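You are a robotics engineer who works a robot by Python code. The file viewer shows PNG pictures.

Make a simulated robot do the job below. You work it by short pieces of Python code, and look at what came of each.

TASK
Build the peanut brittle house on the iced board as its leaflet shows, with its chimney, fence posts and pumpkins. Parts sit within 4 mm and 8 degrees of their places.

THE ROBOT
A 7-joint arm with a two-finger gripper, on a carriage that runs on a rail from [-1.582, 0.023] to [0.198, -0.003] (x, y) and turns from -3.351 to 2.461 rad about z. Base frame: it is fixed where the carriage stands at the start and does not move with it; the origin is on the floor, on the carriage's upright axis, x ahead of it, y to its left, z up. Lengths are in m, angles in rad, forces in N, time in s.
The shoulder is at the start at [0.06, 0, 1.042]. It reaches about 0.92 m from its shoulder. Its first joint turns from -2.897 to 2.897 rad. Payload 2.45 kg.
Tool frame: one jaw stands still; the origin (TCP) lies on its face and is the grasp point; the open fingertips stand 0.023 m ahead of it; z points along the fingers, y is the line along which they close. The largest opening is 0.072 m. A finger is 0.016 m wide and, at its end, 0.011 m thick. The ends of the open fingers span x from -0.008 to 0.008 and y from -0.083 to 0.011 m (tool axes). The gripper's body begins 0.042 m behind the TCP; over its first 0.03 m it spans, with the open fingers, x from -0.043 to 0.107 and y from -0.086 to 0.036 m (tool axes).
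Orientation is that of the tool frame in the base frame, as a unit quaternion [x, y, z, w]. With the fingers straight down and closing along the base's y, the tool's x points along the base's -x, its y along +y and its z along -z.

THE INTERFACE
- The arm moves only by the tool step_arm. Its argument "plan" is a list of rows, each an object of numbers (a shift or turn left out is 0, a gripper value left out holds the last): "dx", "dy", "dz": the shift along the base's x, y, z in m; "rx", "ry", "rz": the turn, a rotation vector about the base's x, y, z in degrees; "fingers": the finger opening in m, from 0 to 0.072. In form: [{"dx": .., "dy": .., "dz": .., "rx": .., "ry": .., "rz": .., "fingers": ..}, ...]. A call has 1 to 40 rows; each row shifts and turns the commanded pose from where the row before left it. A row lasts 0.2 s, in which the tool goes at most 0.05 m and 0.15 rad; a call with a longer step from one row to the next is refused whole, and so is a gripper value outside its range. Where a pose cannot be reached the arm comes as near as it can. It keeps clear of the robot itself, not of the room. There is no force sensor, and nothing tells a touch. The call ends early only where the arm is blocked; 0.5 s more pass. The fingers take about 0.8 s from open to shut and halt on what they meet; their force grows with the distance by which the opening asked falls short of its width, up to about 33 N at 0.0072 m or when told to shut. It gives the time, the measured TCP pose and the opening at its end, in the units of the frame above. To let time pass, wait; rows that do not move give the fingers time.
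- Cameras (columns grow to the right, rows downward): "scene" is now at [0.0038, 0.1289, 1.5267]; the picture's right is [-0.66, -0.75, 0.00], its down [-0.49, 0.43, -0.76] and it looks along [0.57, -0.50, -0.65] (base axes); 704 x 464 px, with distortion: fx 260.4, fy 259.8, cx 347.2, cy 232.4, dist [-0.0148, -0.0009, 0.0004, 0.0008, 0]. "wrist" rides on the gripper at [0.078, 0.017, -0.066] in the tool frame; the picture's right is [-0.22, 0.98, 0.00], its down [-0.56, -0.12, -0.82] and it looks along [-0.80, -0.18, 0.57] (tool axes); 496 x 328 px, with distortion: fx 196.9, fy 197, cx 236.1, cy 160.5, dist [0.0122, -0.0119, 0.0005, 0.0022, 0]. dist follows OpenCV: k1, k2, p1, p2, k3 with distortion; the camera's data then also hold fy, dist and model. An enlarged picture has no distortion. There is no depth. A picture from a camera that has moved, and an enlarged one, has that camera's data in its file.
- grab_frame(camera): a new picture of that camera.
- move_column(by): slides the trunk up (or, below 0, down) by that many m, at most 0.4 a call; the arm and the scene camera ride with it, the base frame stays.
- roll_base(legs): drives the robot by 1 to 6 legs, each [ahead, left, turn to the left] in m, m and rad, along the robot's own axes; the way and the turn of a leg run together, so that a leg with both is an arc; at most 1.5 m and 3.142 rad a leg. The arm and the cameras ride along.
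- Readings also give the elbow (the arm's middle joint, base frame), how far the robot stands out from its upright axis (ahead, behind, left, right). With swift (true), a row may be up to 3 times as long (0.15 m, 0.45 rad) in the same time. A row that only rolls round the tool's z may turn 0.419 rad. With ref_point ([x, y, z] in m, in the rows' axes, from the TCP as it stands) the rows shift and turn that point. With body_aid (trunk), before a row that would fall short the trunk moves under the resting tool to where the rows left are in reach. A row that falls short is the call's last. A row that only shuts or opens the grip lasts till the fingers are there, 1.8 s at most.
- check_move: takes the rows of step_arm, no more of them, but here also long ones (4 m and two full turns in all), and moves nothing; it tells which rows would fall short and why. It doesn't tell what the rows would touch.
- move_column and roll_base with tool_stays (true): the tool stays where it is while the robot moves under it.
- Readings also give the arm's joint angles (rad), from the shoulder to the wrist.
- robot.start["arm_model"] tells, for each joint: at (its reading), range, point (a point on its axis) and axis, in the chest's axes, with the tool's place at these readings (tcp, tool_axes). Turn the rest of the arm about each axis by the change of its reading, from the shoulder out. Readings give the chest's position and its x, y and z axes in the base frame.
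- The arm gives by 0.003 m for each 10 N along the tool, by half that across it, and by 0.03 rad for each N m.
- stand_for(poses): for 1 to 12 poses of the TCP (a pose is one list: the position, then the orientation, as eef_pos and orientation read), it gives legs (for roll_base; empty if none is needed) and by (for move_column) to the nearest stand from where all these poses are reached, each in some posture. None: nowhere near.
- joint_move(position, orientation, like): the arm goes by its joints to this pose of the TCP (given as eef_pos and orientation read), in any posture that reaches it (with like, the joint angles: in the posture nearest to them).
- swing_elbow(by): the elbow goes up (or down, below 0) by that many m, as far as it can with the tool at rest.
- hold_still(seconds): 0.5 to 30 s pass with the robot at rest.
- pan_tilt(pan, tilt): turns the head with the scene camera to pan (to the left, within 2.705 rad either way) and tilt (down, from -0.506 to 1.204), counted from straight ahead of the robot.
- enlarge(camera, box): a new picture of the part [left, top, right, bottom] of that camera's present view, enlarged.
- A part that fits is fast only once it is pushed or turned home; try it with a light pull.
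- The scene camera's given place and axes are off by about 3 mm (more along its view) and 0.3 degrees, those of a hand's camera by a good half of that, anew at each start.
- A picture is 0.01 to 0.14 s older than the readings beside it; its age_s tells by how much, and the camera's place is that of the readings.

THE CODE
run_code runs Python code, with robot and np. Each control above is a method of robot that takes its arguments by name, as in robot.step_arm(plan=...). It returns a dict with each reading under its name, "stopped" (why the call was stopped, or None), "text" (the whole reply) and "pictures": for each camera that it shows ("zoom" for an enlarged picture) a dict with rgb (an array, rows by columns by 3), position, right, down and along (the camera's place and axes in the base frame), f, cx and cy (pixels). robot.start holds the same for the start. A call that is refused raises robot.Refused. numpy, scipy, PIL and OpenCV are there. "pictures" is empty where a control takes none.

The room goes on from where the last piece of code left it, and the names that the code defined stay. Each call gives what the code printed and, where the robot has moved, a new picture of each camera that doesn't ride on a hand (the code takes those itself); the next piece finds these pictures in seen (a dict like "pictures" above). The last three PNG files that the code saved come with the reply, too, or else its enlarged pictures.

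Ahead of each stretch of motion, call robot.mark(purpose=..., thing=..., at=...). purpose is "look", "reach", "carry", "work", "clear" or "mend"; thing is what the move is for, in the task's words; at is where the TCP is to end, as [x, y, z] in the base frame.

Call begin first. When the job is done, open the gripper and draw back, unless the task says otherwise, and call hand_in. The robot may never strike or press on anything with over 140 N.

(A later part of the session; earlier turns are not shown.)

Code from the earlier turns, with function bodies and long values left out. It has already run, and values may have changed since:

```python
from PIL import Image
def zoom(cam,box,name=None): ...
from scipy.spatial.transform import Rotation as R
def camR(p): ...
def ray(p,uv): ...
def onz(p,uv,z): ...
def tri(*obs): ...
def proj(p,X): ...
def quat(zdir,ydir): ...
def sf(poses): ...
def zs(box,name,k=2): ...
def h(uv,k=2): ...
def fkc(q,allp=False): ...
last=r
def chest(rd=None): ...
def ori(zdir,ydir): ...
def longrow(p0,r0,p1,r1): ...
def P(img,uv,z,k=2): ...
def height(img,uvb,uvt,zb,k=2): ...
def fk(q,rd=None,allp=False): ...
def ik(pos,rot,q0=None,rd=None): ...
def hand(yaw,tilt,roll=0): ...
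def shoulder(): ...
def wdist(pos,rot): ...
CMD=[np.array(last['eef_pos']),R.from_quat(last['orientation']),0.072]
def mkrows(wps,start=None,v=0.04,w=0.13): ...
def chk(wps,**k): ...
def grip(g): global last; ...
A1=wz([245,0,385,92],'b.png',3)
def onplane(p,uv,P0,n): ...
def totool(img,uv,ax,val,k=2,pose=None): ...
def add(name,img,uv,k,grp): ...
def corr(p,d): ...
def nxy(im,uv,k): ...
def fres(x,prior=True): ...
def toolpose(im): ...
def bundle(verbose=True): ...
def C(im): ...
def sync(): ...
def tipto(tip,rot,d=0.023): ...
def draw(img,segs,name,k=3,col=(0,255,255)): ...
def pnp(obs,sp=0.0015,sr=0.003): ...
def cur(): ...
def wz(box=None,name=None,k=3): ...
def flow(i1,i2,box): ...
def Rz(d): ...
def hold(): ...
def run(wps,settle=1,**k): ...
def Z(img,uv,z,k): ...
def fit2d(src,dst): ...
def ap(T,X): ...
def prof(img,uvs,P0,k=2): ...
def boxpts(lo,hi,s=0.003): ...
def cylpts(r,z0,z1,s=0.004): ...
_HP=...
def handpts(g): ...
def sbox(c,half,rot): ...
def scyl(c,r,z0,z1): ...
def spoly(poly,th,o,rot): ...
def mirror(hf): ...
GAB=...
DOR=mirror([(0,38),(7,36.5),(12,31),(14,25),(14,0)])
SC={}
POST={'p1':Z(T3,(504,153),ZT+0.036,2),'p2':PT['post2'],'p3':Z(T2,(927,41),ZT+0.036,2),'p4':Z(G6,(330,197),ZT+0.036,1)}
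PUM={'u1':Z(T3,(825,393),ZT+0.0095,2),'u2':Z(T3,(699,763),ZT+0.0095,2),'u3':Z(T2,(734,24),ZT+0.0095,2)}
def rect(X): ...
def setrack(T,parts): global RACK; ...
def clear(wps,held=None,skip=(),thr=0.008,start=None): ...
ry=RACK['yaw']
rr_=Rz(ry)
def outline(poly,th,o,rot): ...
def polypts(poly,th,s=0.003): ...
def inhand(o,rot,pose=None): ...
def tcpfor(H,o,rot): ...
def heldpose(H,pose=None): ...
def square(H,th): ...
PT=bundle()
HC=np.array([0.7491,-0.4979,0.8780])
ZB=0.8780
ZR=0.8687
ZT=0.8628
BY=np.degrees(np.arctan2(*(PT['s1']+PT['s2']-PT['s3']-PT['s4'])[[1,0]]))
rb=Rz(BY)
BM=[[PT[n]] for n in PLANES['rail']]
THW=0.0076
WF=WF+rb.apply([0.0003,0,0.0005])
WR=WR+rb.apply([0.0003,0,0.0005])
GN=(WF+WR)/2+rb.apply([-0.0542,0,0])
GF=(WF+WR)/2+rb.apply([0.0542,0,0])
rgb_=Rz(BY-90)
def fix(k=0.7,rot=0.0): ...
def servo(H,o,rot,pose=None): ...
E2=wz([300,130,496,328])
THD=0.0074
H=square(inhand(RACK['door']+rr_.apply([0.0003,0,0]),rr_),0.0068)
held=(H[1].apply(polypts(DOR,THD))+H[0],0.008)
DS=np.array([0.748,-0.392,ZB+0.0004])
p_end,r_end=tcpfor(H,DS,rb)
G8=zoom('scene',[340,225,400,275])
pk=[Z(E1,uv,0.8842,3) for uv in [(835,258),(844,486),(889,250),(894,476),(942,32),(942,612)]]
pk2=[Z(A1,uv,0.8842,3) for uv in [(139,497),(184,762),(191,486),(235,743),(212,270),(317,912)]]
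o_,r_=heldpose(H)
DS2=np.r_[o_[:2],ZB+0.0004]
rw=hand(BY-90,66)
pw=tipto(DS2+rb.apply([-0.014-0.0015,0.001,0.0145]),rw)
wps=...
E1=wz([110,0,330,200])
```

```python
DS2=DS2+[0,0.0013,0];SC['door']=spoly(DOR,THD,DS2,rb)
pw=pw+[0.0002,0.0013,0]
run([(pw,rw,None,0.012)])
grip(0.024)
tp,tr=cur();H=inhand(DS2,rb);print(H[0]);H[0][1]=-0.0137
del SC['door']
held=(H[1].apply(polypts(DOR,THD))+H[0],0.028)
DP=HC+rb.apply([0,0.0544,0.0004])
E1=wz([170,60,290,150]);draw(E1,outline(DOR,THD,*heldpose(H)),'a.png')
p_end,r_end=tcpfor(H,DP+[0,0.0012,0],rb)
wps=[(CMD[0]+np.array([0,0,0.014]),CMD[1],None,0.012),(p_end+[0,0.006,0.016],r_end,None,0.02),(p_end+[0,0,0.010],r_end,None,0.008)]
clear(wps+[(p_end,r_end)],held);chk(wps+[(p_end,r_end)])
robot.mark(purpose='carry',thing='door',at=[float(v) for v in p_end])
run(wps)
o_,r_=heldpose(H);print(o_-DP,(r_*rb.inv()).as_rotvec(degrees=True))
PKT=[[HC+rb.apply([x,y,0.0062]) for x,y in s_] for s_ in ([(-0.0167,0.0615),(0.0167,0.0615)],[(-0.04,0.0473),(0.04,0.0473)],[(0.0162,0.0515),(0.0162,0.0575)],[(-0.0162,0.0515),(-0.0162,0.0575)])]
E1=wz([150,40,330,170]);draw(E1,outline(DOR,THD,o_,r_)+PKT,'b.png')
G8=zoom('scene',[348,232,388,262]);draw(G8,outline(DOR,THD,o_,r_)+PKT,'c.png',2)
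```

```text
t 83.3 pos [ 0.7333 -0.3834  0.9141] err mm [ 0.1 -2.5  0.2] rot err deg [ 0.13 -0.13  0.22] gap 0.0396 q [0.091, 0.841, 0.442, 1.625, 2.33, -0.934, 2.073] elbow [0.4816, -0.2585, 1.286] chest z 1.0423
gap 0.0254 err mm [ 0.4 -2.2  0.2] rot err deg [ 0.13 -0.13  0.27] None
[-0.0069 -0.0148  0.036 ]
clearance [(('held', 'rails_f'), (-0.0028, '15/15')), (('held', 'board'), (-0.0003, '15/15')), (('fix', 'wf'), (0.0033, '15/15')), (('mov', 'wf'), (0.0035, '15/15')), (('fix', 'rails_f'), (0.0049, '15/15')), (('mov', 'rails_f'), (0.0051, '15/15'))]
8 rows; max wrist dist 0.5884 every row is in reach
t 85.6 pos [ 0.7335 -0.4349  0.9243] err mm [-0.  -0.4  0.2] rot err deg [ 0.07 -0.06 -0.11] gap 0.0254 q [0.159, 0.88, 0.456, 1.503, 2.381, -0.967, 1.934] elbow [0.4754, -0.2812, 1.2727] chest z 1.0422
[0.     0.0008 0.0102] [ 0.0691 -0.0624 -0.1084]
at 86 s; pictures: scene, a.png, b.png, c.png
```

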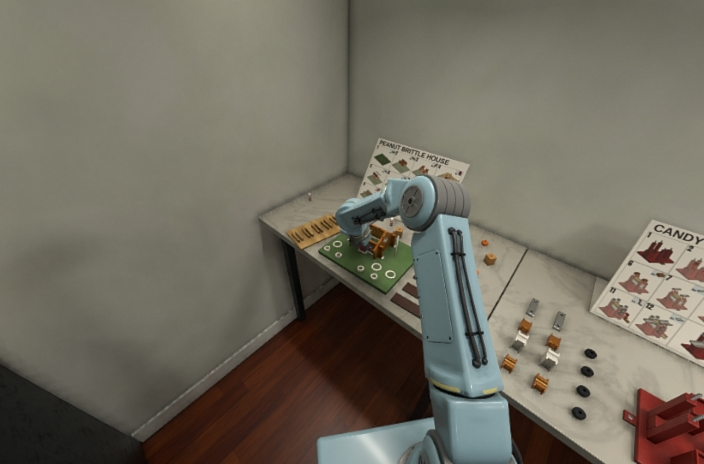

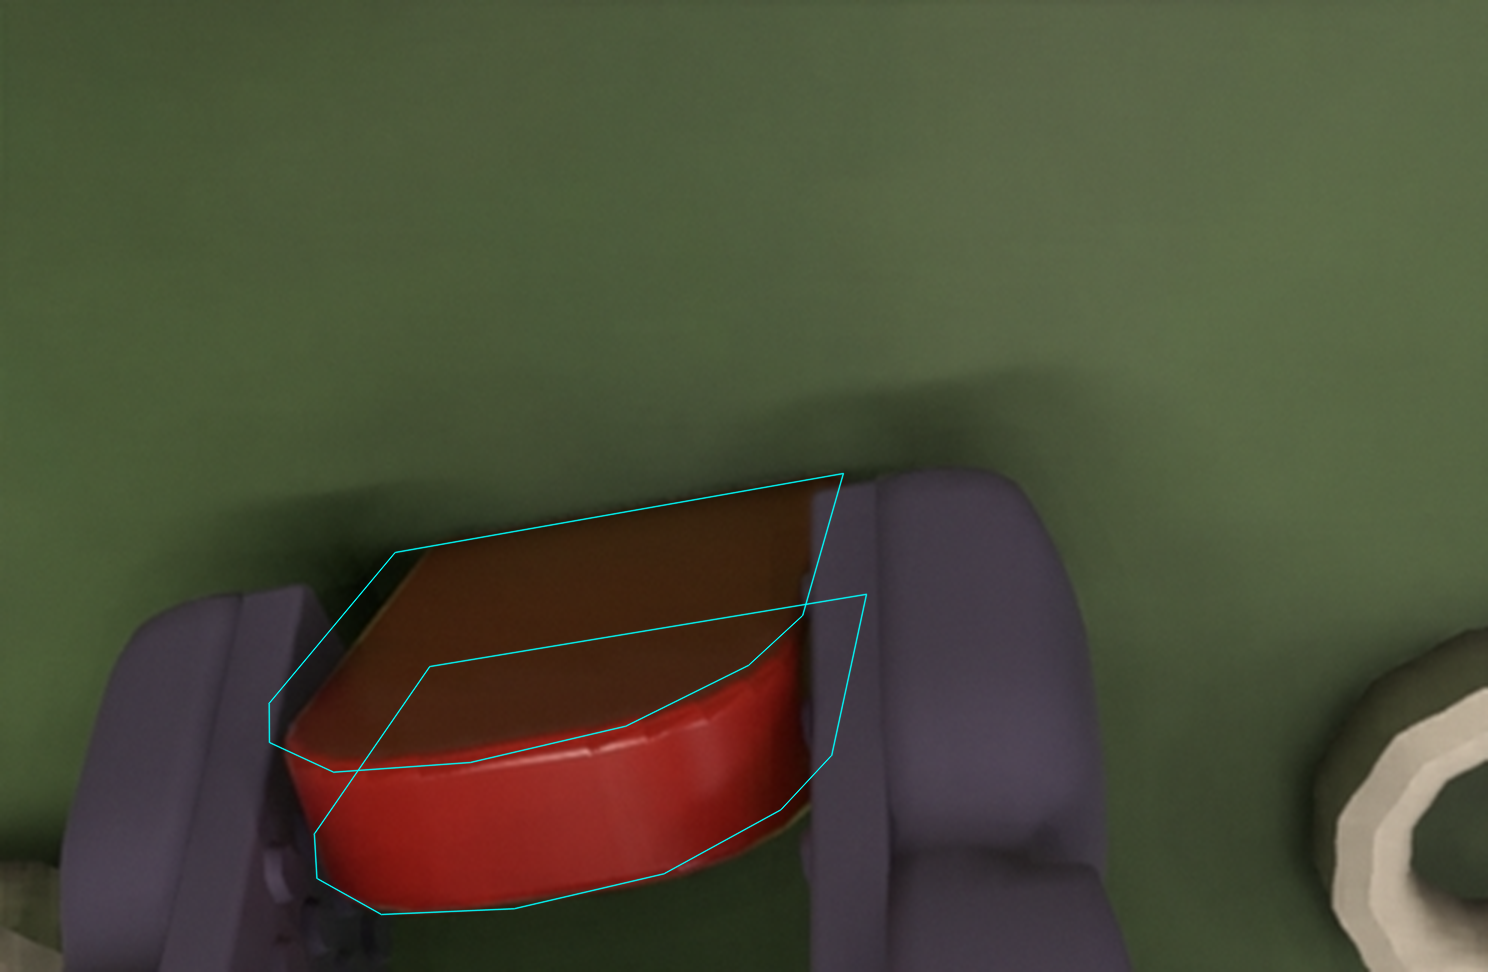

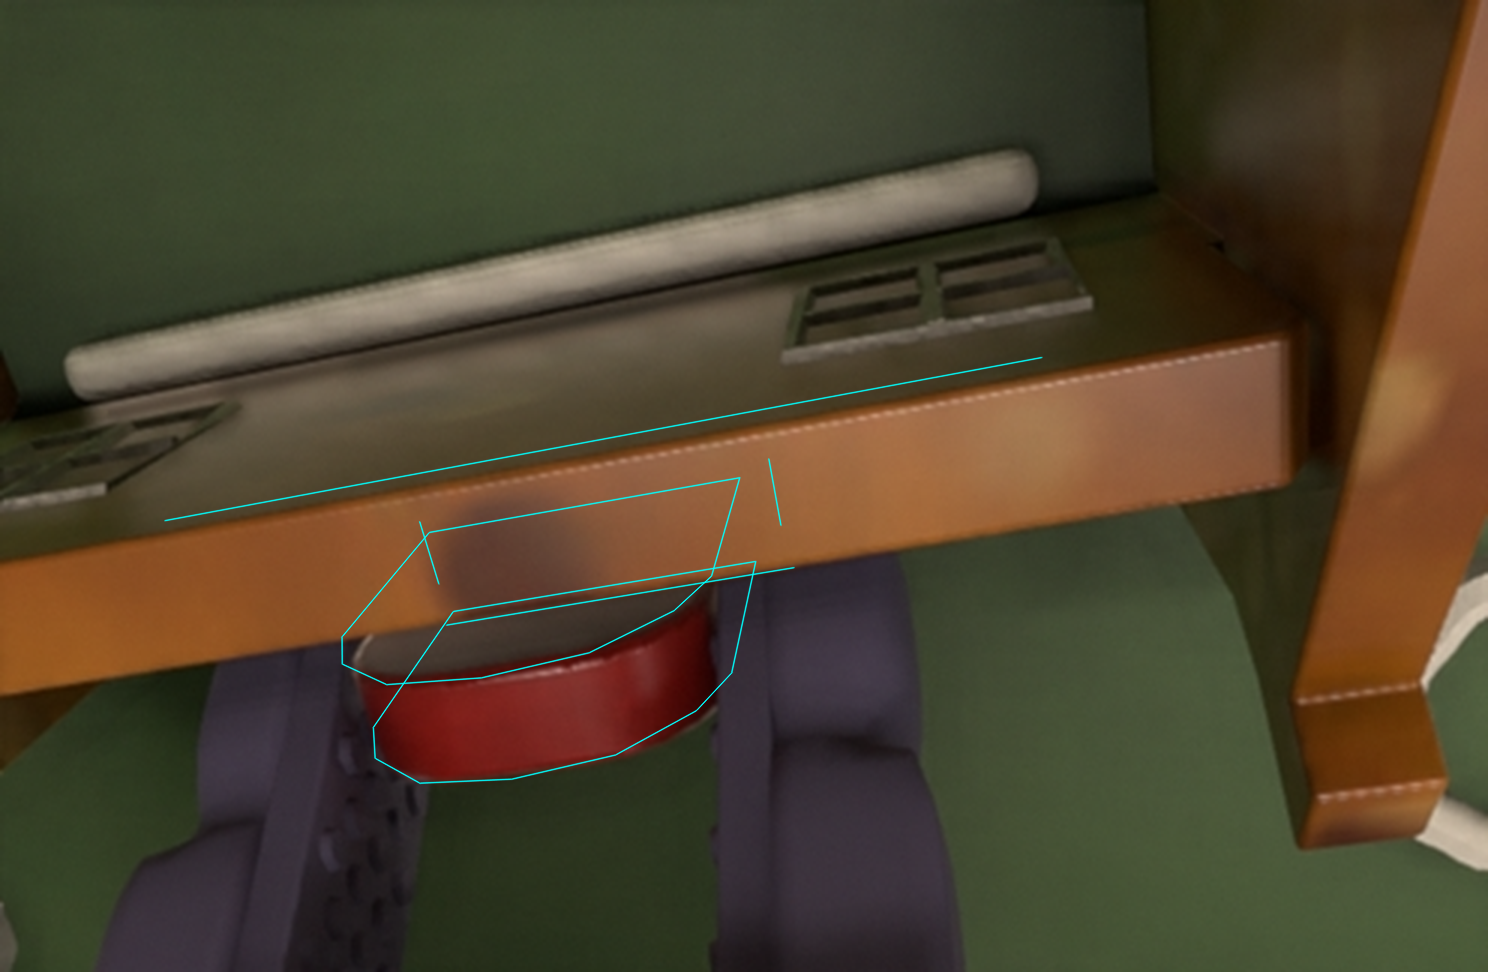

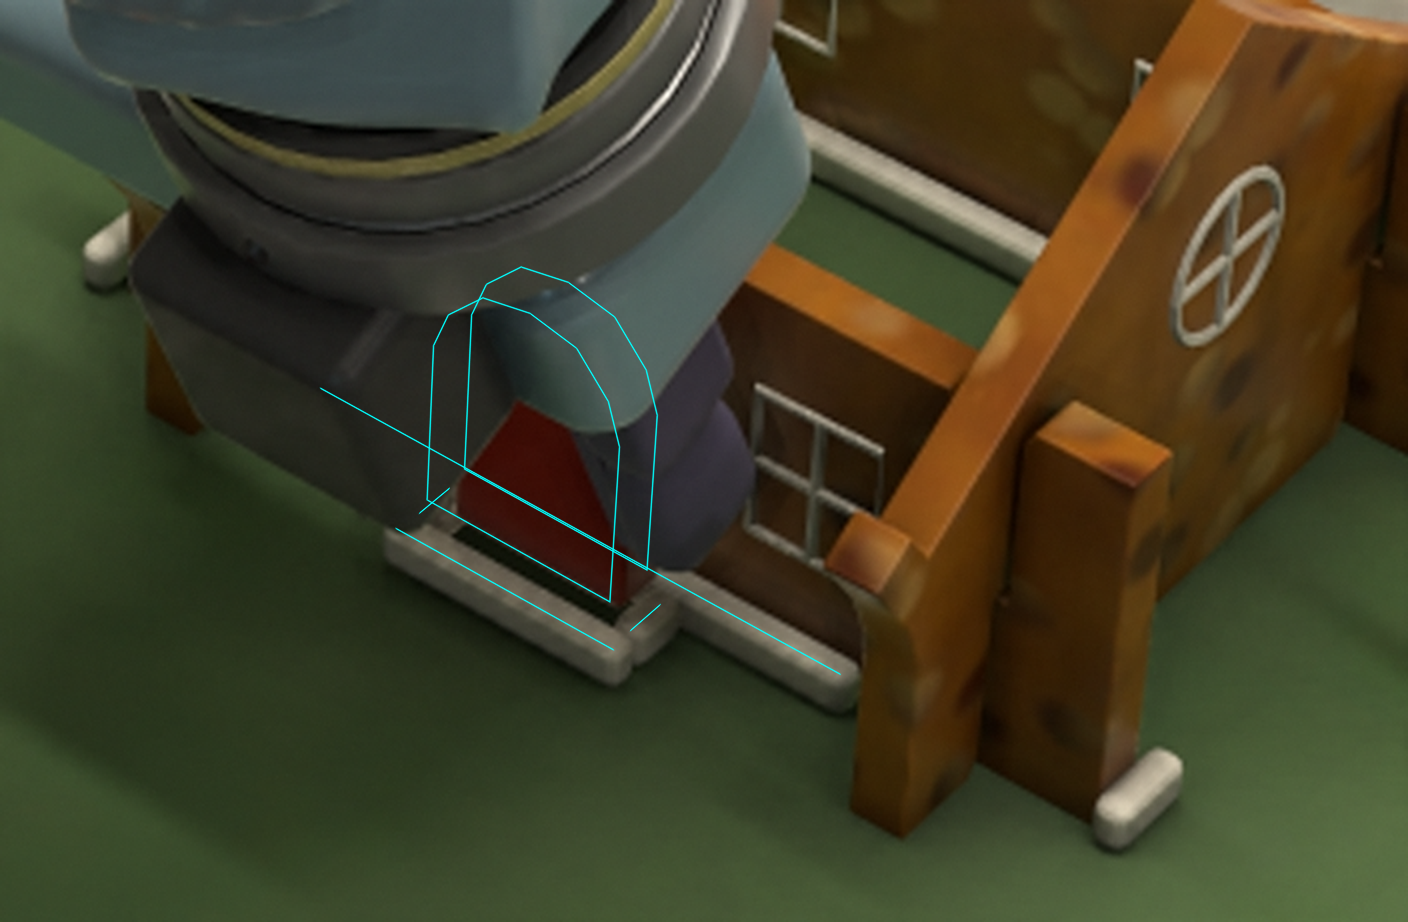

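```python
for uv in [(93,371),(1008,182)]: print(rb.inv().apply(Z(E1,uv,0.8842,3)-HC))
print(rb.inv().apply(PT['r2a']-HC),rb.inv().apply(PT['r2b']-HC))
Image.fromarray(G8['rgb'][220:360,170:360]).resize((1330,980),Image.LANCZOS).save('c.png')
for uv in [(627,607),(457,508)]: print(rb.inv().apply(Z(G8,uv,o_[2],2)-HC))
for uv in [(402,538),(618,655),(845,680)]: print(rb.inv().apply(Z(G8,uv,0.8842,2)-HC))
```

```text
[0.0411 0.0336 0.0062]
[-0.0386  0.0337  0.0062]
[0.0402 0.0331 0.0062] [-0.0401  0.033   0.0062]
[-0.0161  0.0583  0.0106]
[0.0104 0.0576 0.0106]
[0.015  0.0623 0.0062]
[-0.0177  0.0618  0.0062]
[-0.041   0.0477  0.0062]
at 86 s; pictures: c.png
```

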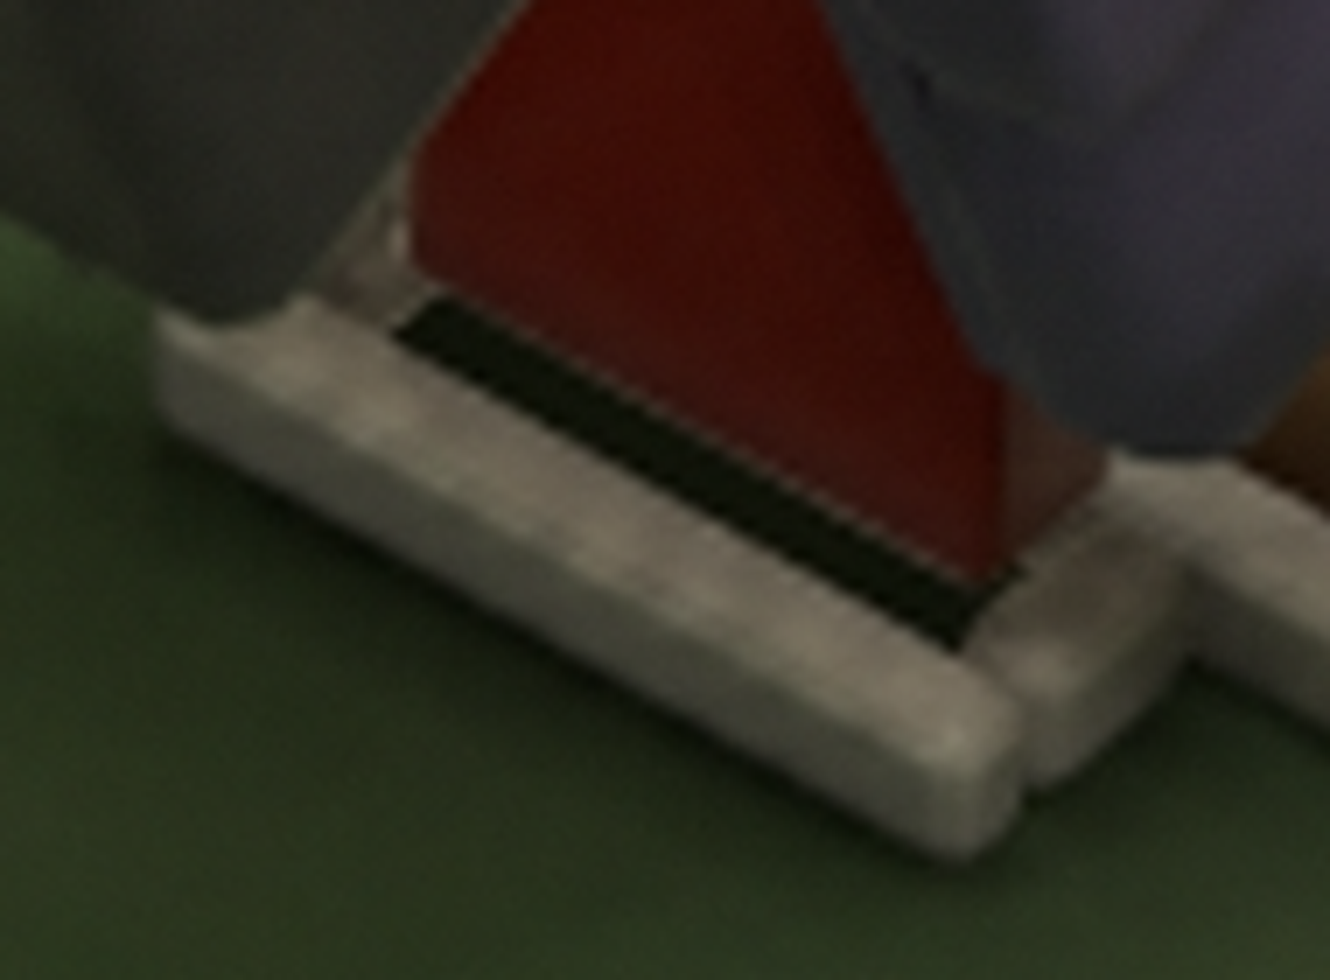

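```python
def boxsegs(lo,hi,pose):
    tp,tr=pose;c=np.array([[x,y,z_] for x in (lo[0],hi[0]) for y in (lo[1],hi[1]) for z_ in (lo[2],hi[2])]);c=tr.apply(c)+tp
    return [[c[i],c[j]] for i in range(8) for j in range(i) if bin(i^j).count('1')==1]
draw(G8,boxsegs((-0.045,-0.02,-0.096),(-0.02,0.02,-0.04),cur()),'a.png',2)
p1=CMD[0]+[0.0021,0.0003,0]
run([(p1+[0,0,-0.001],CMD[1]),(p1+[0,0,-0.0102],CMD[1],None,0.003)])
o_,r_=heldpose(H);print(o_-DP,(r_*rb.inv()).as_rotvec(degrees=True))
E1=wz([150,40,330,170]);draw(E1,outline(DOR,THD,o_,r_)+PKT,'b.png')
G8=zoom('scene',[348,232,388,262]);draw(G8,outline(DOR,THD,DP,rb)+PKT,'c.png',2)
```

```text
t 86.9 pos [ 0.7364 -0.4356  0.9148] err mm [ 0.8 -1.4  0.8] rot err deg [-0.11 -0.02 -0.17] gap 0.0254 q [0.148, 0.899, 0.447, 1.494, 2.367, -0.958, 1.944] elbow [0.4784, -0.2828, 1.2674] chest z 1.0423
[0.0029 0.     0.0007] [-0.1082 -0.0224 -0.1659]
at 87 s; pictures: scene, a.png, b.png, c.png
```

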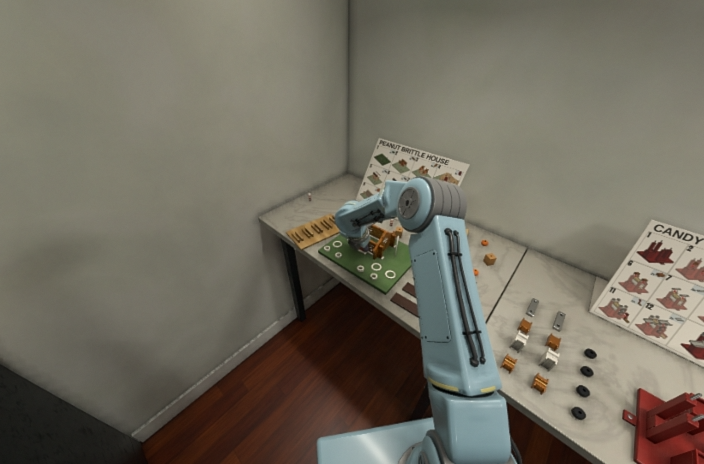

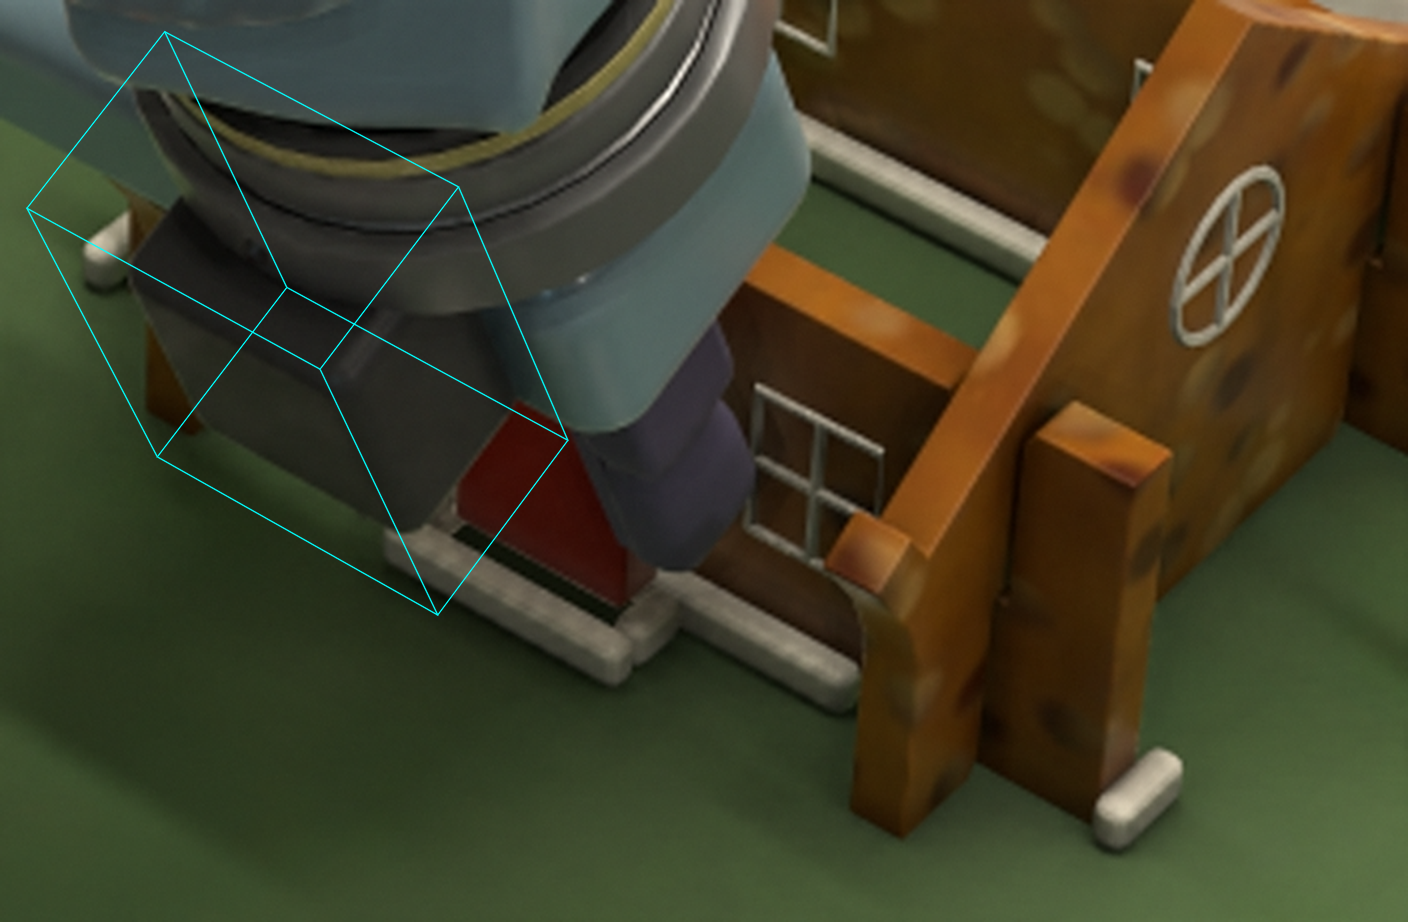

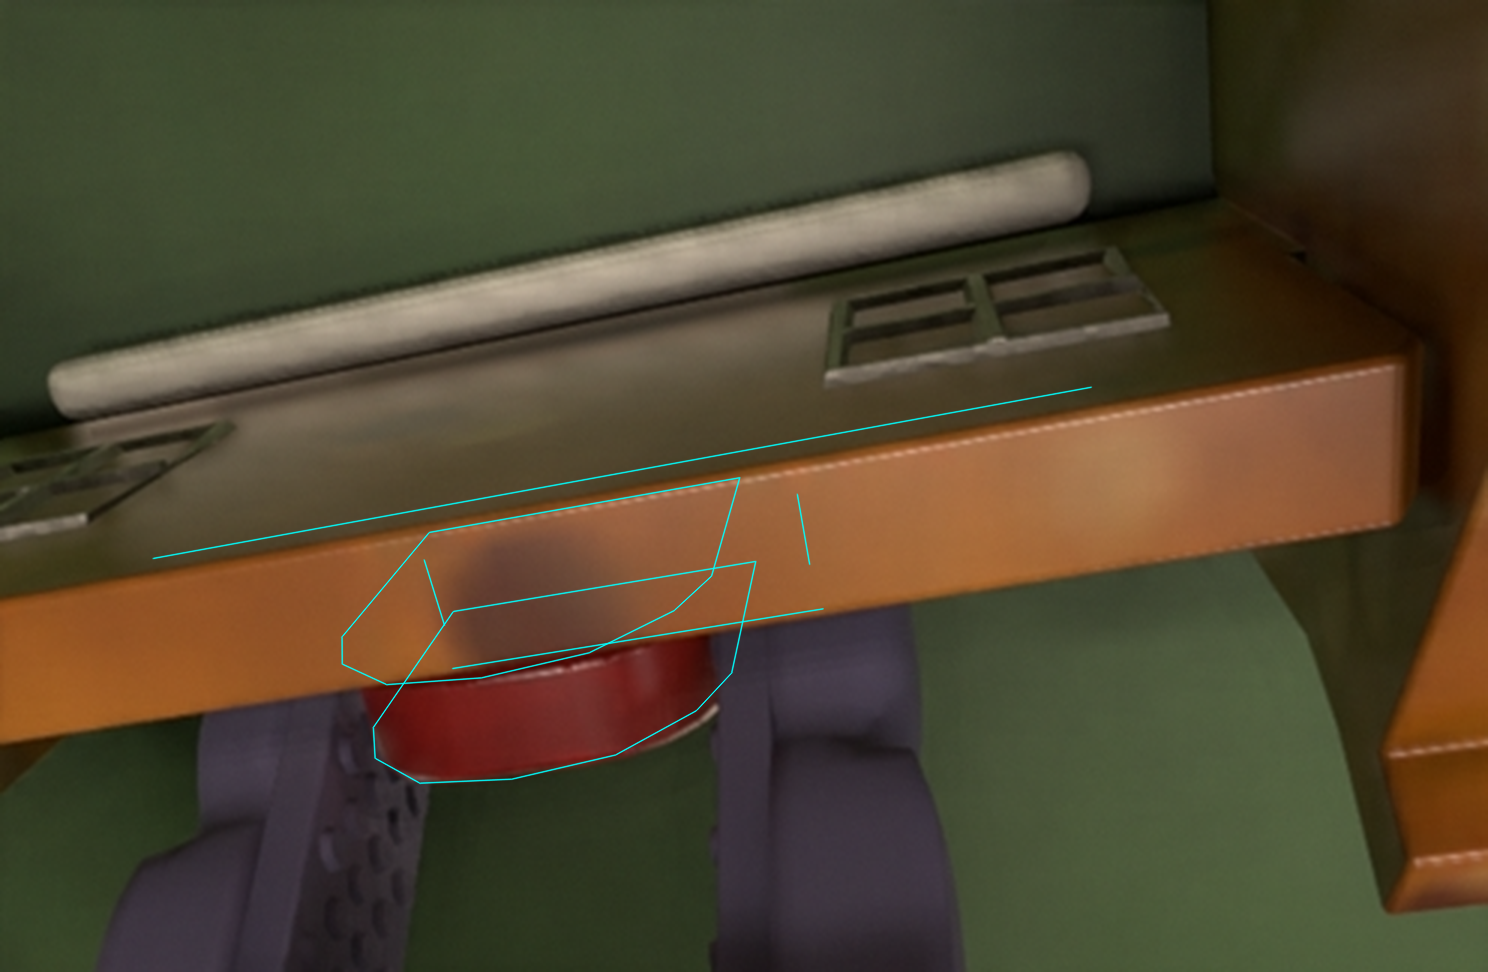

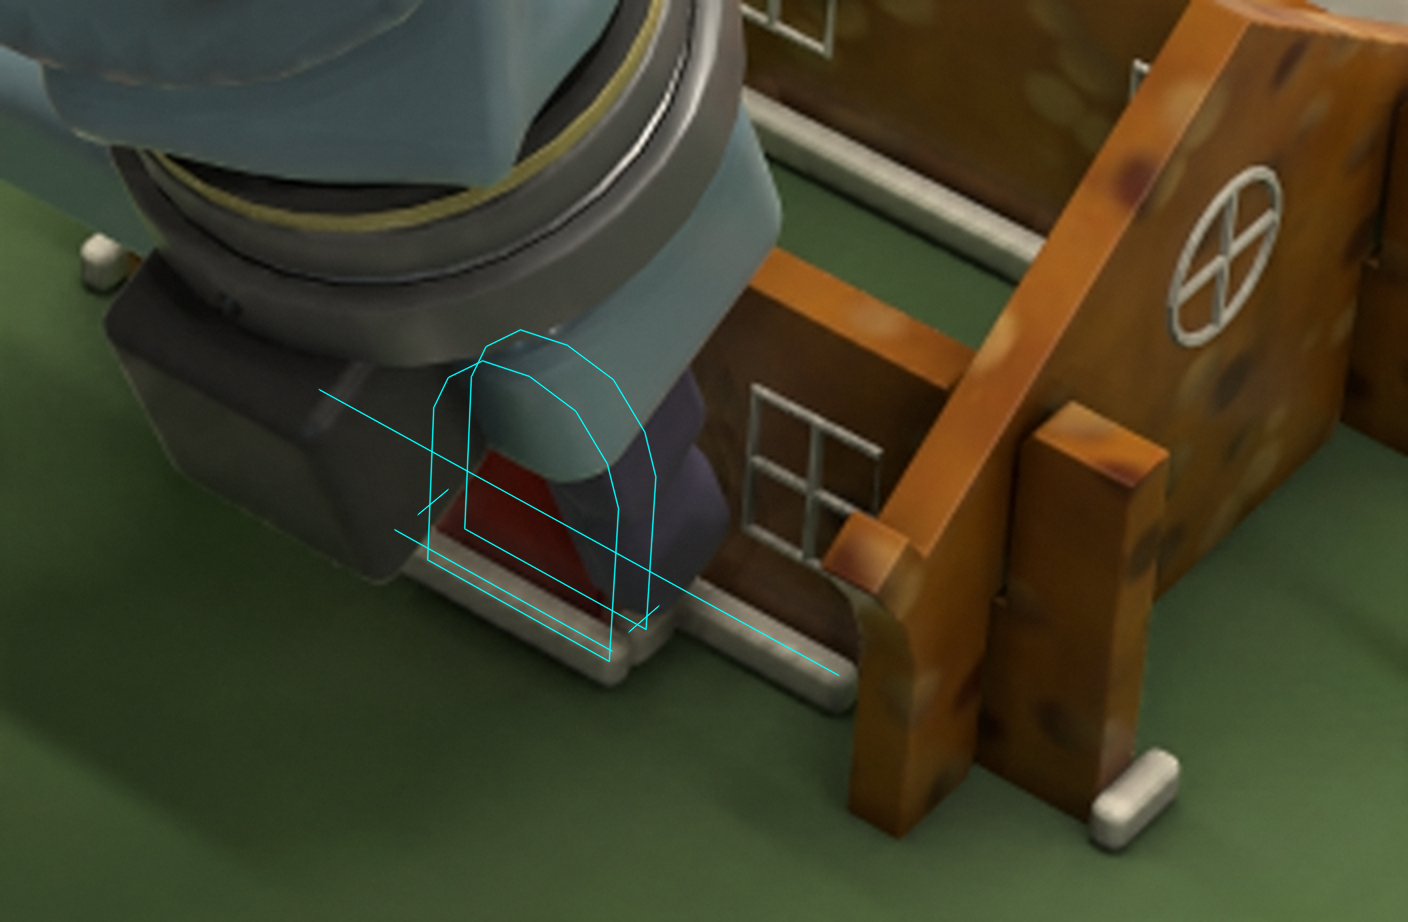

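```python
_HP['box']=boxpts((-0.043,-0.0155,-0.091),(-0.02,0.0155,-0.043),0.004)
SC['door']=spoly(DOR,THD,DP,rb)
SC['table']=sbox((0.77,-0.612,ZT-0.02),(0.468,0.297,0.02),Rz(-1))
SL=np.degrees(np.arctan2(42.5,59.8));HO=(WF+WR)/2
def plankpose(side,k):
    """side +1 front, -1 rear; k 0 lower, 1 upper: centre and turn"""
    r=R.from_euler('x',-side*SL,degrees=True);eave=np.array([0,side*0.0598,0.0445]);upv=r.apply([0,-side,0]);nv=r.apply([0,0,1])
    return HO+rb.apply(eave+upv*(0.01735+0.0347*k)+nv*0.00365),rb*r
FULL={}
for sd in (1,-1):
    for k in (0,1):
        o,r=plankpose(sd,k);FULL['roof%d%d'%(sd,k)]=sbox(o,(0.0745,0.01735,0.00365),r)
FULL['ridge']=sbox(HO+[0,0,0.094],(0.0745,0.007,0.007),rb);FULL['chim']=sbox((PT['pin'][0],PT['pin'][1],ZB+0.049),(0.0127,0.0127,0.049),rb)
def armpts(p,r):
    w=p-0.1816*r.as_matrix()[:,2];sh=shoulder();e=sh+(w-sh)*0.555
    return np.array([w+(e-w)*t for t in np.linspace(0,1,14)])
def minclear(p,r,g,scene,skip=(),low=('table',)):
    best=(1,None)
    for hn,X in handpts(g).items():
        Xw=r.apply(X[::3])+p;cc=Xw.mean(0);rad=np.linalg.norm(Xw-cc,axis=1).max()
        for sn,f in scene.items():
            if sn in skip or f(cc[None])[0]>rad+0.02 or (hn in('fix','mov') and sn in low): continue
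            d=f(Xw).min()
            if d<best[0]: best=(d,(hn,sn))
    A=armpts(p,r)
    for sn,f in scene.items():
        d=f(A).min()-0.055
        if d<best[0]: best=(d,('arm',sn))
    return best
def search(c,hw,ztip,scene,skip,yaws,tilts,g,ahead=0.004,top=4):
    out=[]
    for y in yaws:
        for a_ in tilts:
            r=hand(y,a_);M=r.as_matrix();fw=np.array([np.cos(np.radians(y)),np.sin(np.radians(y)),0])
            tip=np.r_[c[:2],ztip+0.008*np.cos(np.radians(a_))]+M[:,1]*(hw+0.001)+fw*ahead;p=tipto(tip,r)
            wd=wdist(p,r)
            if wd>0.729: continue
            d,w=minclear(p,r,g,scene,skip);out.append((round(d,4),y,a_,round(wd,3),w))
    return sorted(out,key=lambda t:-t[0])[:top]
house={k:v for k,v in SC.items() if k in('table','board','wf','wr','gn','gf','leaflet','pin','p2','p3','u3','roomwall')}
full=dict(house,**FULL)
for nm,sc in (('walls only',house),('full',full)):
    print(nm)
    print(' u3',search(PUM['u3'],0.014,ZT+0.002,sc,('u3',),range(-80,-9,5),range(30,56,3),0.04))
    print(' p2',search(POST['p2'],0.0065,ZT+0.016,sc,('p2',),range(-90,-9,5),range(20,60,3),0.025))
    for c_ in [(0.95,-0.585),(0.95,-0.56),(0.97,-0.55),(0.99,-0.53)]:
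        print(' p4',c_,search(np.array(c_),0.0065,ZT+0.016,sc,(),range(-90,-9,5),range(20,60,3),0.025,top=2))
Wz=zs([225,280,325,380],'a.png',1.5)
```

```text
walls only
 u3 [(np.float64(-0.0002), -60, 45, np.float64(0.727), ('arm', 'gn')), (np.float64(-0.0015), -65, 42, np.float64(0.723), ('box', 'gf')), (np.float64(-0.0024), -55, 45, np.float64(0.725), ('arm', 'gn')), (np.float64(-0.0024), -50, 45, np.float64(0.725), ('arm', 'gn'))]
 p2 [(np.float64(0.0075), -60, 47, np.float64(0.726), ('fix', 'board')), (np.float64(0.0067), -65, 41, np.float64(0.719), ('fix', 'board')), (np.float64(0.0067), -65, 44, np.float64(0.725), ('fix', 'board')), (np.float64(0.0067), -50, 50, np.float64(0.728), ('wrist', 'gf'))]
 p4 (0.95, -0.585) [(np.float64(-0.0076), -55, 26, np.float64(0.726), ('arm', 'wf')), (np.float64(-0.0085), -50, 29, np.float64(0.726), ('arm', 'gf'))]
 p4 (0.95, -0.56) [(np.float64(0.0152), -60, 32, np.float64(0.727), ('wrist', 'wf')), (np.float64(0.014), -50, 38, np.float64(0.727), ('wrist', 'gf'))]
 p4 (0.97, -0.55) [(np.float64(0.0174), -55, 29, np.float64(0.728), ('box', 'table')), (np.float64(0.015), -50, 32, np.float64(0.728), ('wrist', 'wf'))]
 p4 (0.99, -0.53) [(np.float64(0.0174), -45, 29, np.float64(0.726), ('box', 'table')), (np.float64(0.0174), -40, 32, np.float64(0.729), ('wrist', 'wf'))]
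full
 u3 [(np.float64(-0.0142), -40, 45, np.float64(0.728), ('arm', 'ridge')), (np.float64(-0.0161), -45, 45, np.float64(0.726), ('arm', 'ridge')), (np.float64(-0.0166), -55, 45, np.float64(0.725), ('arm', 'ridge')), (np.float64(-0.0166), -50, 45, np.float64(0.725), ('arm', 'ridge'))]
 p2 [(np.float64(0.0062), -75, 38, np.float64(0.729), ('fix', 'board')), (np.float64(0.0037), -75, 35, np.float64(0.724), ('wrist', 'roof10')), (np.float64(0.0023), -70, 41, np.float64(0.725), ('ring', 'ridge')), (np.float64(0.0015), -80, 29, np.float64(0.728), ('box', 'board'))]
 p4 (0.95, -0.585) [(np.float64(-0.0182), -55, 26, np.float64(0.726), ('arm', 'roof11')), (np.float64(-0.0186), -60, 20, np.float64(0.727), ('arm', 'roof10'))]
 p4 (0.95, -0.56) [(np.float64(0.0125), -65, 26, np.float64(0.727), ('wrist', 'roof10')), (np.float64(0.0096), -65, 23, np.float64(0.724), ('box', 'table'))]
 p4 (0.97, -0.55) [(np.float64(0.0134), -55, 29, np.float64(0.728), ('wrist', 'roof10')), (np.float64(0.0096), -60, 23, np.float64(0.728), ('box', 'table'))]
 p4 (0.99, -0.53) [(np.float64(0.0136), -45, 29, np.float64(0.726), ('arm', 'roof10')), (np.float64(0.0135), -50, 26, np.float64(0.726), ('box', 'table'))]
at 87 s; pictures: a.png
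```

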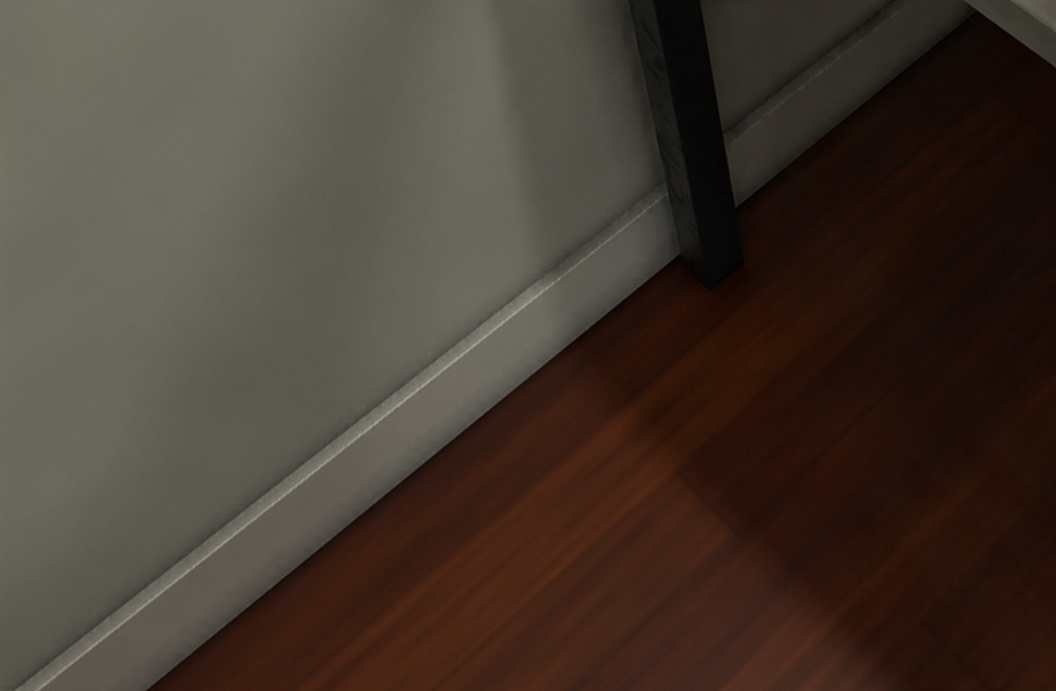

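```python
b1_,b2_=Z(Wz,(150,689),0,1.5),Z(Wz,(975,14),0,1.5);print('baseboard foot',b1_,b2_)
RKP=np.r_[boxpts((0,-0.2178,-0.006),(0.1285,0,0),0.005)]
for yy in (-0.0195,-0.0642,-0.1089,-0.1538,-0.1987):
    for s_ in (-1,1): RKP=np.r_[RKP,boxpts((0.0354,yy+s_*0.0078-0.0025,0),(0.0945,yy+s_*0.0078+0.0025,0.013),0.006)]
def rackgrip(tip,az,a_):
    """rack pose in the hand, for the hand's tip at rack point tip, azimuth az in the rack's frame"""
    r=hand(az,a_);p=tipto(tip,r);return [r.inv().apply(-p),r.inv()]
A_=35
Hs=rackgrip((0.0354,-0.018,0.0076),-90,A_)
def sweeppose(post,psi,rho,s=0.012,gap=0.0,lift=0.0,pitch=0.0):
    """rack pose: long axis along azimuth psi, left edge raised by rho, its right edge touching the post s from the far corner"""
    r=Rz(psi+90)*R.from_euler('x',pitch,degrees=True)*R.from_euler('y',-rho,degrees=True)
    nl=np.array([-np.sin(np.radians(psi)),np.cos(np.radians(psi)),0])
    cpt=np.r_[np.array(post)[:2],0]+nl*(0.0064+gap)
    o=cpt-r.apply([0,-0.2178+s,0]);o[2]=0
    o[2]=ZT+lift-(r.apply([0,-0.2178,-0.006])[2])
    return o,r
def bestpsi(post,H,rho,s,lim=0.727):
    rad=np.degrees(np.arctan2(*(np.array(post)[:2]-shoulder()[:2])[::-1]));best=None
    for psi in np.arange(rad,rad-100,-0.5):
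        if wdist(*tcpfor(H,*sweeppose(post,psi,rho,s)))<=lim: best=psi
    return best
for rho in (60,70,80):
  for a_ in (30,35,42):
    Ht=rackgrip((0.0354,-0.018,0.001+0.008*np.cos(np.radians(a_))),-90,a_)
    X=POST['p4'][:2].copy();path=[]
    for i in range(60):
        psi=bestpsi(X,Ht,rho,0.012)
        if psi is None: break
        path.append(np.r_[X,psi]);X=X+0.005*np.array([np.sin(np.radians(psi)),-np.cos(np.radians(psi))])
        if X[0]<0.95: break
    if path:
        o,r=sweeppose(path[0][:2],path[0][2],rho);p_,r_=tcpfor(Ht,o,r)
        print(rho,a_,path[0],path[len(path)//2],path[-1],'rack max x %.3f'%(r.apply(RKP)+o)[:,0].max(),'wrist',p_-0.1816*r_.as_matrix()[:,2],minclear(p_,r_,0.059,house,low=()))
    else: print(rho,a_,'none')
```

```text
baseboard foot [1.2453 0.1322 0.    ] [ 1.2296 -0.8203  0.    ]
60 30 [  1.1729  -0.5692 -56.0611] [  1.0679  -0.6143 -77.7468] [  0.9536  -0.62   -97.0956] rack max x 1.243 wrist [ 0.9099 -0.3062  0.9516] (np.float64(0.021982050807568893), ('body', 'table'))
60 35 [  1.1729  -0.5692 -56.0611] [  1.0672  -0.6125 -79.6808] [  0.9528  -0.6139 -99.8305] rack max x 1.243 wrist [ 0.9047 -0.3212  0.9589] (np.float64(0.025345160023150255), ('fix', 'table'))
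60 42 [  1.1729  -0.5692 -53.5611] [  1.0673  -0.6118 -81.149 ] [   0.953    -0.6084 -102.5544] rack max x 1.241 wrist [ 0.8902 -0.3554  0.9684] (np.float64(0.02553626836316582), ('fix', 'table'))
70 30 [  1.1729  -0.5692 -58.0611] [  1.0661  -0.6097 -80.5894] [  0.9516  -0.6099 -99.685 ] rack max x 1.227 wrist [ 0.9076 -0.3044  0.9358] (np.float64(0.01339714189784626), ('wrist', 'table'))
70 35 [  1.1729  -0.5692 -58.5611] [  1.0652  -0.6069 -82.4879] [   0.9508   -0.6023 -102.3377] rack max x 1.227 wrist [ 0.9032 -0.3175  0.9408] (np.float64(0.017263837120312892), ('wrist', 'table'))
70 42 [  1.1729  -0.5692 -57.5611] [  1.0646  -0.6044 -84.8888] [   0.9507   -0.5939 -105.9241] rack max x 1.227 wrist [ 0.8921 -0.3449  0.9473] (np.float64(0.016108277259304422), ('arm', 'board'))
80 30 [  1.1729  -0.5692 -59.5611] [  1.065   -0.6066 -82.4782] [   0.9505   -0.6033 -101.4013] rack max x 1.209 wrist [ 0.9052 -0.3031  0.9178] (np.float64(-0.0012250417664809547), ('wrist', 'table'))
80 35 [  1.1729  -0.5692 -60.0611] [  1.0641  -0.6035 -84.3614] [   0.9548   -0.5962 -103.382 ] rack max x 1.209 wrist [ 0.8998 -0.3163  0.9204] (np.float64(-3.7867078653996966e-05), ('arm', 'board'))
80 42 [  1.1729  -0.5692 -60.0611] [  1.0632  -0.6    -87.2217] [   0.9546   -0.5865 -106.902 ] rack max x 1.209 wrist [ 0.8914 -0.3391  0.9237] (np.float64(-0.006513097089093263), ('arm', 'board'))
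at 87 s; pictures: none, as the robot has not moved
```

```python
SC['roomwall']=sbox((1.295,-0.5,1),(0.05,1,1),Rz(-1))
k0=RACK['k0'].copy();k0[2]=ZR;RP0=(k0,Rz(RACK['yaw']))
fw=np.array([np.cos(np.radians(-71)),np.sin(np.radians(-71)),0]);rt_=np.array([fw[1],-fw[0],0])
Hd=rackgrip(np.array([0.0354,-0.0296,0.0012+0.008*np.cos(np.radians(35))])+fw*0.008+rt_*0.002,-71,35)
A_=38;Hs=rackgrip((0.0354,-0.018,0.0012+0.008*np.cos(np.radians(A_))),-90,A_)
pd,rd=tcpfor(Hd,*RP0);print('diag',pd,wdist(pd,rd))
RP1=(np.array([0.945,-0.345,ZR]),Rz(14))
print('regrip',wdist(*tcpfor(Hd,*RP1)),wdist(*tcpfor(Hs,*RP1)))
rel=[(CMD[0]+[-0.0015,0.001,0.003],CMD[1],0.036),(CMD[0]+[-0.002,0.018,0.036],CMD[1]),(np.array([0.86,-0.37,0.95]),hand(-85,50),0.072),(pd+[0,0.012,0.03],rd)]
clear(rel+[(pd,rd)])
psi0=bestpsi(POST['p4'],Hs,70,0.012);print(psi0)
X=POST['p4'][:2].copy();sw=[]
for i in range(60):
    psi=bestpsi(X,Hs,70,0.012)
    if i%10==0: sw.append(tcpfor(Hs,*sweeppose(X,psi,70)))
    X=X+0.005*np.array([np.sin(np.radians(psi)),-np.cos(np.radians(psi))])
    if X[0]<0.95: break
seq=rel+[(pd,rd),tcpfor(Hd,*RP1),tcpfor(Hs,*RP1),tcpfor(Hs,*sweeppose((1.10,-0.50),-66,45,lift=0.01)),tcpfor(Hs,*sweeppose((1.165,-0.535),psi0,70,lift=0.005))]+sw
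rows=[];p,r=CMD[0],CMD[1]
for w_ in seq: rows.append(longrow(p,r,w_[0],w_[1]));p,r=w_[0],w_[1]
print([round(wdist(w_[0],w_[1]),3) for w_ in seq]);print(robot.check_move(plan=rows)['text'])
q=np.array(last['joint angles'])
for w_ in seq:
    q,e=ik(w_[0],w_[1],q);print(q,round(e,4))
```

```text
diag [ 0.9593 -0.3322  0.8896] 0.7170502635660878
regrip 0.6875509297913571 0.7235613029150754
clearance [(('fix', 'door'), (-0.001, '1/57')), (('fix', 'rack'), (0.0006, '57/57')), (('mov', 'rack'), (0.0006, '57/57')), (('fix', 'rail_door'), (0.001, '55/57')), (('fix', 'wf'), (0.0046, '1/57')), (('mov', 'wf'), (0.0048, '1/57')), (('fix', 'table'), (0.0071, '57/57')), (('mov', 'table'), (0.0071, '57/57')), (('mov', 'rail_door'), (0.0079, '57/57')), (('fix', 'rails_f'), (0.008, '1/57'))]
-58.56114140200934
[np.float64(0.588), np.float64(0.582), np.float64(0.648), np.float64(0.713), np.float64(0.717), np.float64(0.688), np.float64(0.724), np.float64(0.683), np.float64(0.706), np.float64(0.727), np.float64(0.727), np.float64(0.725), np.float64(0.725), np.float64(0.727)]
every row is in reach
[ 0.153   0.8918  0.449   1.5046  2.3662 -0.9546  1.9413] 0.0
[ 0.1479  0.8251  0.4718  1.533   2.4211 -1.0016  1.9417] 0.0
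[-0.1884  0.9962  0.3373  1.1947  2.3004 -1.1899  2.1413] 0.0
[-0.4337  1.2987  0.2402  0.6908  2.2334 -1.3841  2.185 ] 0.0
[-0.4239  1.3596  0.2324  0.6452  2.2127 -1.3505  2.178 ] 0.0
[-0.3085  1.241   0.2507  0.9317  1.7972 -0.813   1.9802] 0.0
[-0.3861  1.3971  0.3649  0.5518  2.1309 -1.2846  2.0016] 0.0
[-0.2133  1.2779  0.5876  0.9652  1.1859 -0.739   2.9313] 0.0
[ 0.015   1.6361  1.3563  0.7724  0.3213 -0.5099  3.002 ] 0.0
[-0.0672  1.6469  1.2861  0.4998  0.354  -0.285   2.9191] 0.0
[-0.1094  1.6642  1.3646  0.4993  0.4002 -0.5869  3.002 ] 0.0
[-0.126   1.7259  1.6342  0.5191  0.2941 -0.8501  3.002 ] 0.0
[-0.1653  1.7977  1.9463  0.525   0.1092 -1.0671  3.002 ] 0.0
[-0.2466  1.8583  2.3157  0.4917 -0.168  -1.2194  3.002 ] 0.0
at 87 s; pictures: scene
```

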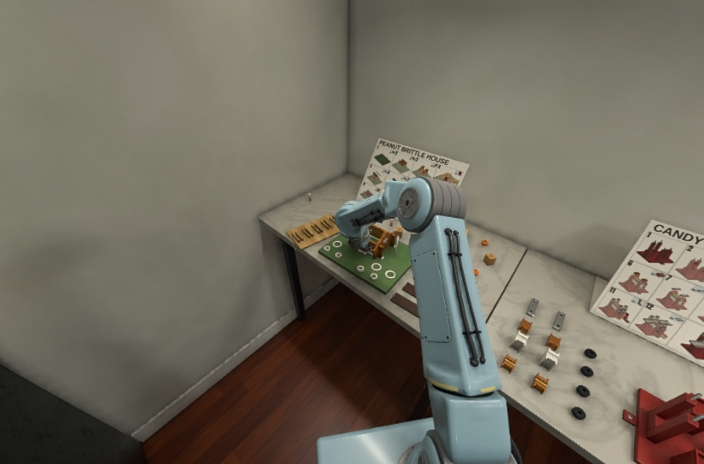

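```python
robot.mark(purpose='clear',thing='door',at=[float(v) for v in rel[1][0]])
grip(0.036)
run(rel[:2],settle=0)
fix(0.5,0.5)
robot.mark(purpose='reach',thing='the empty rack, to fetch the far fence post with',at=[float(v) for v in pd])
run(rel[2:])
def racksegs(o,r):
    segs=boxsegs((0,-0.2178,-0.006),(0.1285,0,0),(o,r))
    for yy in (-0.0195,-0.0642,-0.1987):
        for s_ in (-1,1): segs+=boxsegs((0.0354,yy+s_*0.0078-0.0025,0),(0.0945,yy+s_*0.0078+0.0025,0.013),(o,r))
    return segs
E1=wz([60,0,380,220]);draw(E1,racksegs(*RP0),'b.png')
G8=zs([335,215,410,275],'c.png')
```

```text
gap 0.0355 err mm [ 0.2 -0.5  0.2] rot err deg [-0.16  0.11 -0.15] None
t 88.4 pos [ 0.7328 -0.4184  0.9511] err mm [-0.8 -2.1  1.1] rot err deg [-0.1   0.01 -0.1 ] gap 0.0355 q [0.145, 0.819, 0.464, 1.534, 2.428, -1.0, 1.937] elbow [0.4638, -0.2664, 1.2938] chest z 1.0422
t 90.5 pos [ 0.9614 -0.3203  0.9226] err mm [ 2.1 -0.1  2.9] rot err deg [-0.09  0.03  0.09] gap 0.0715 q [-0.442, 1.3, 0.229, 0.675, 2.25, -1.388, 2.173] elbow [0.6281, -0.1327, 1.1139] chest z 1.0424
at 90 s; pictures: scene, b.png, c.png
```

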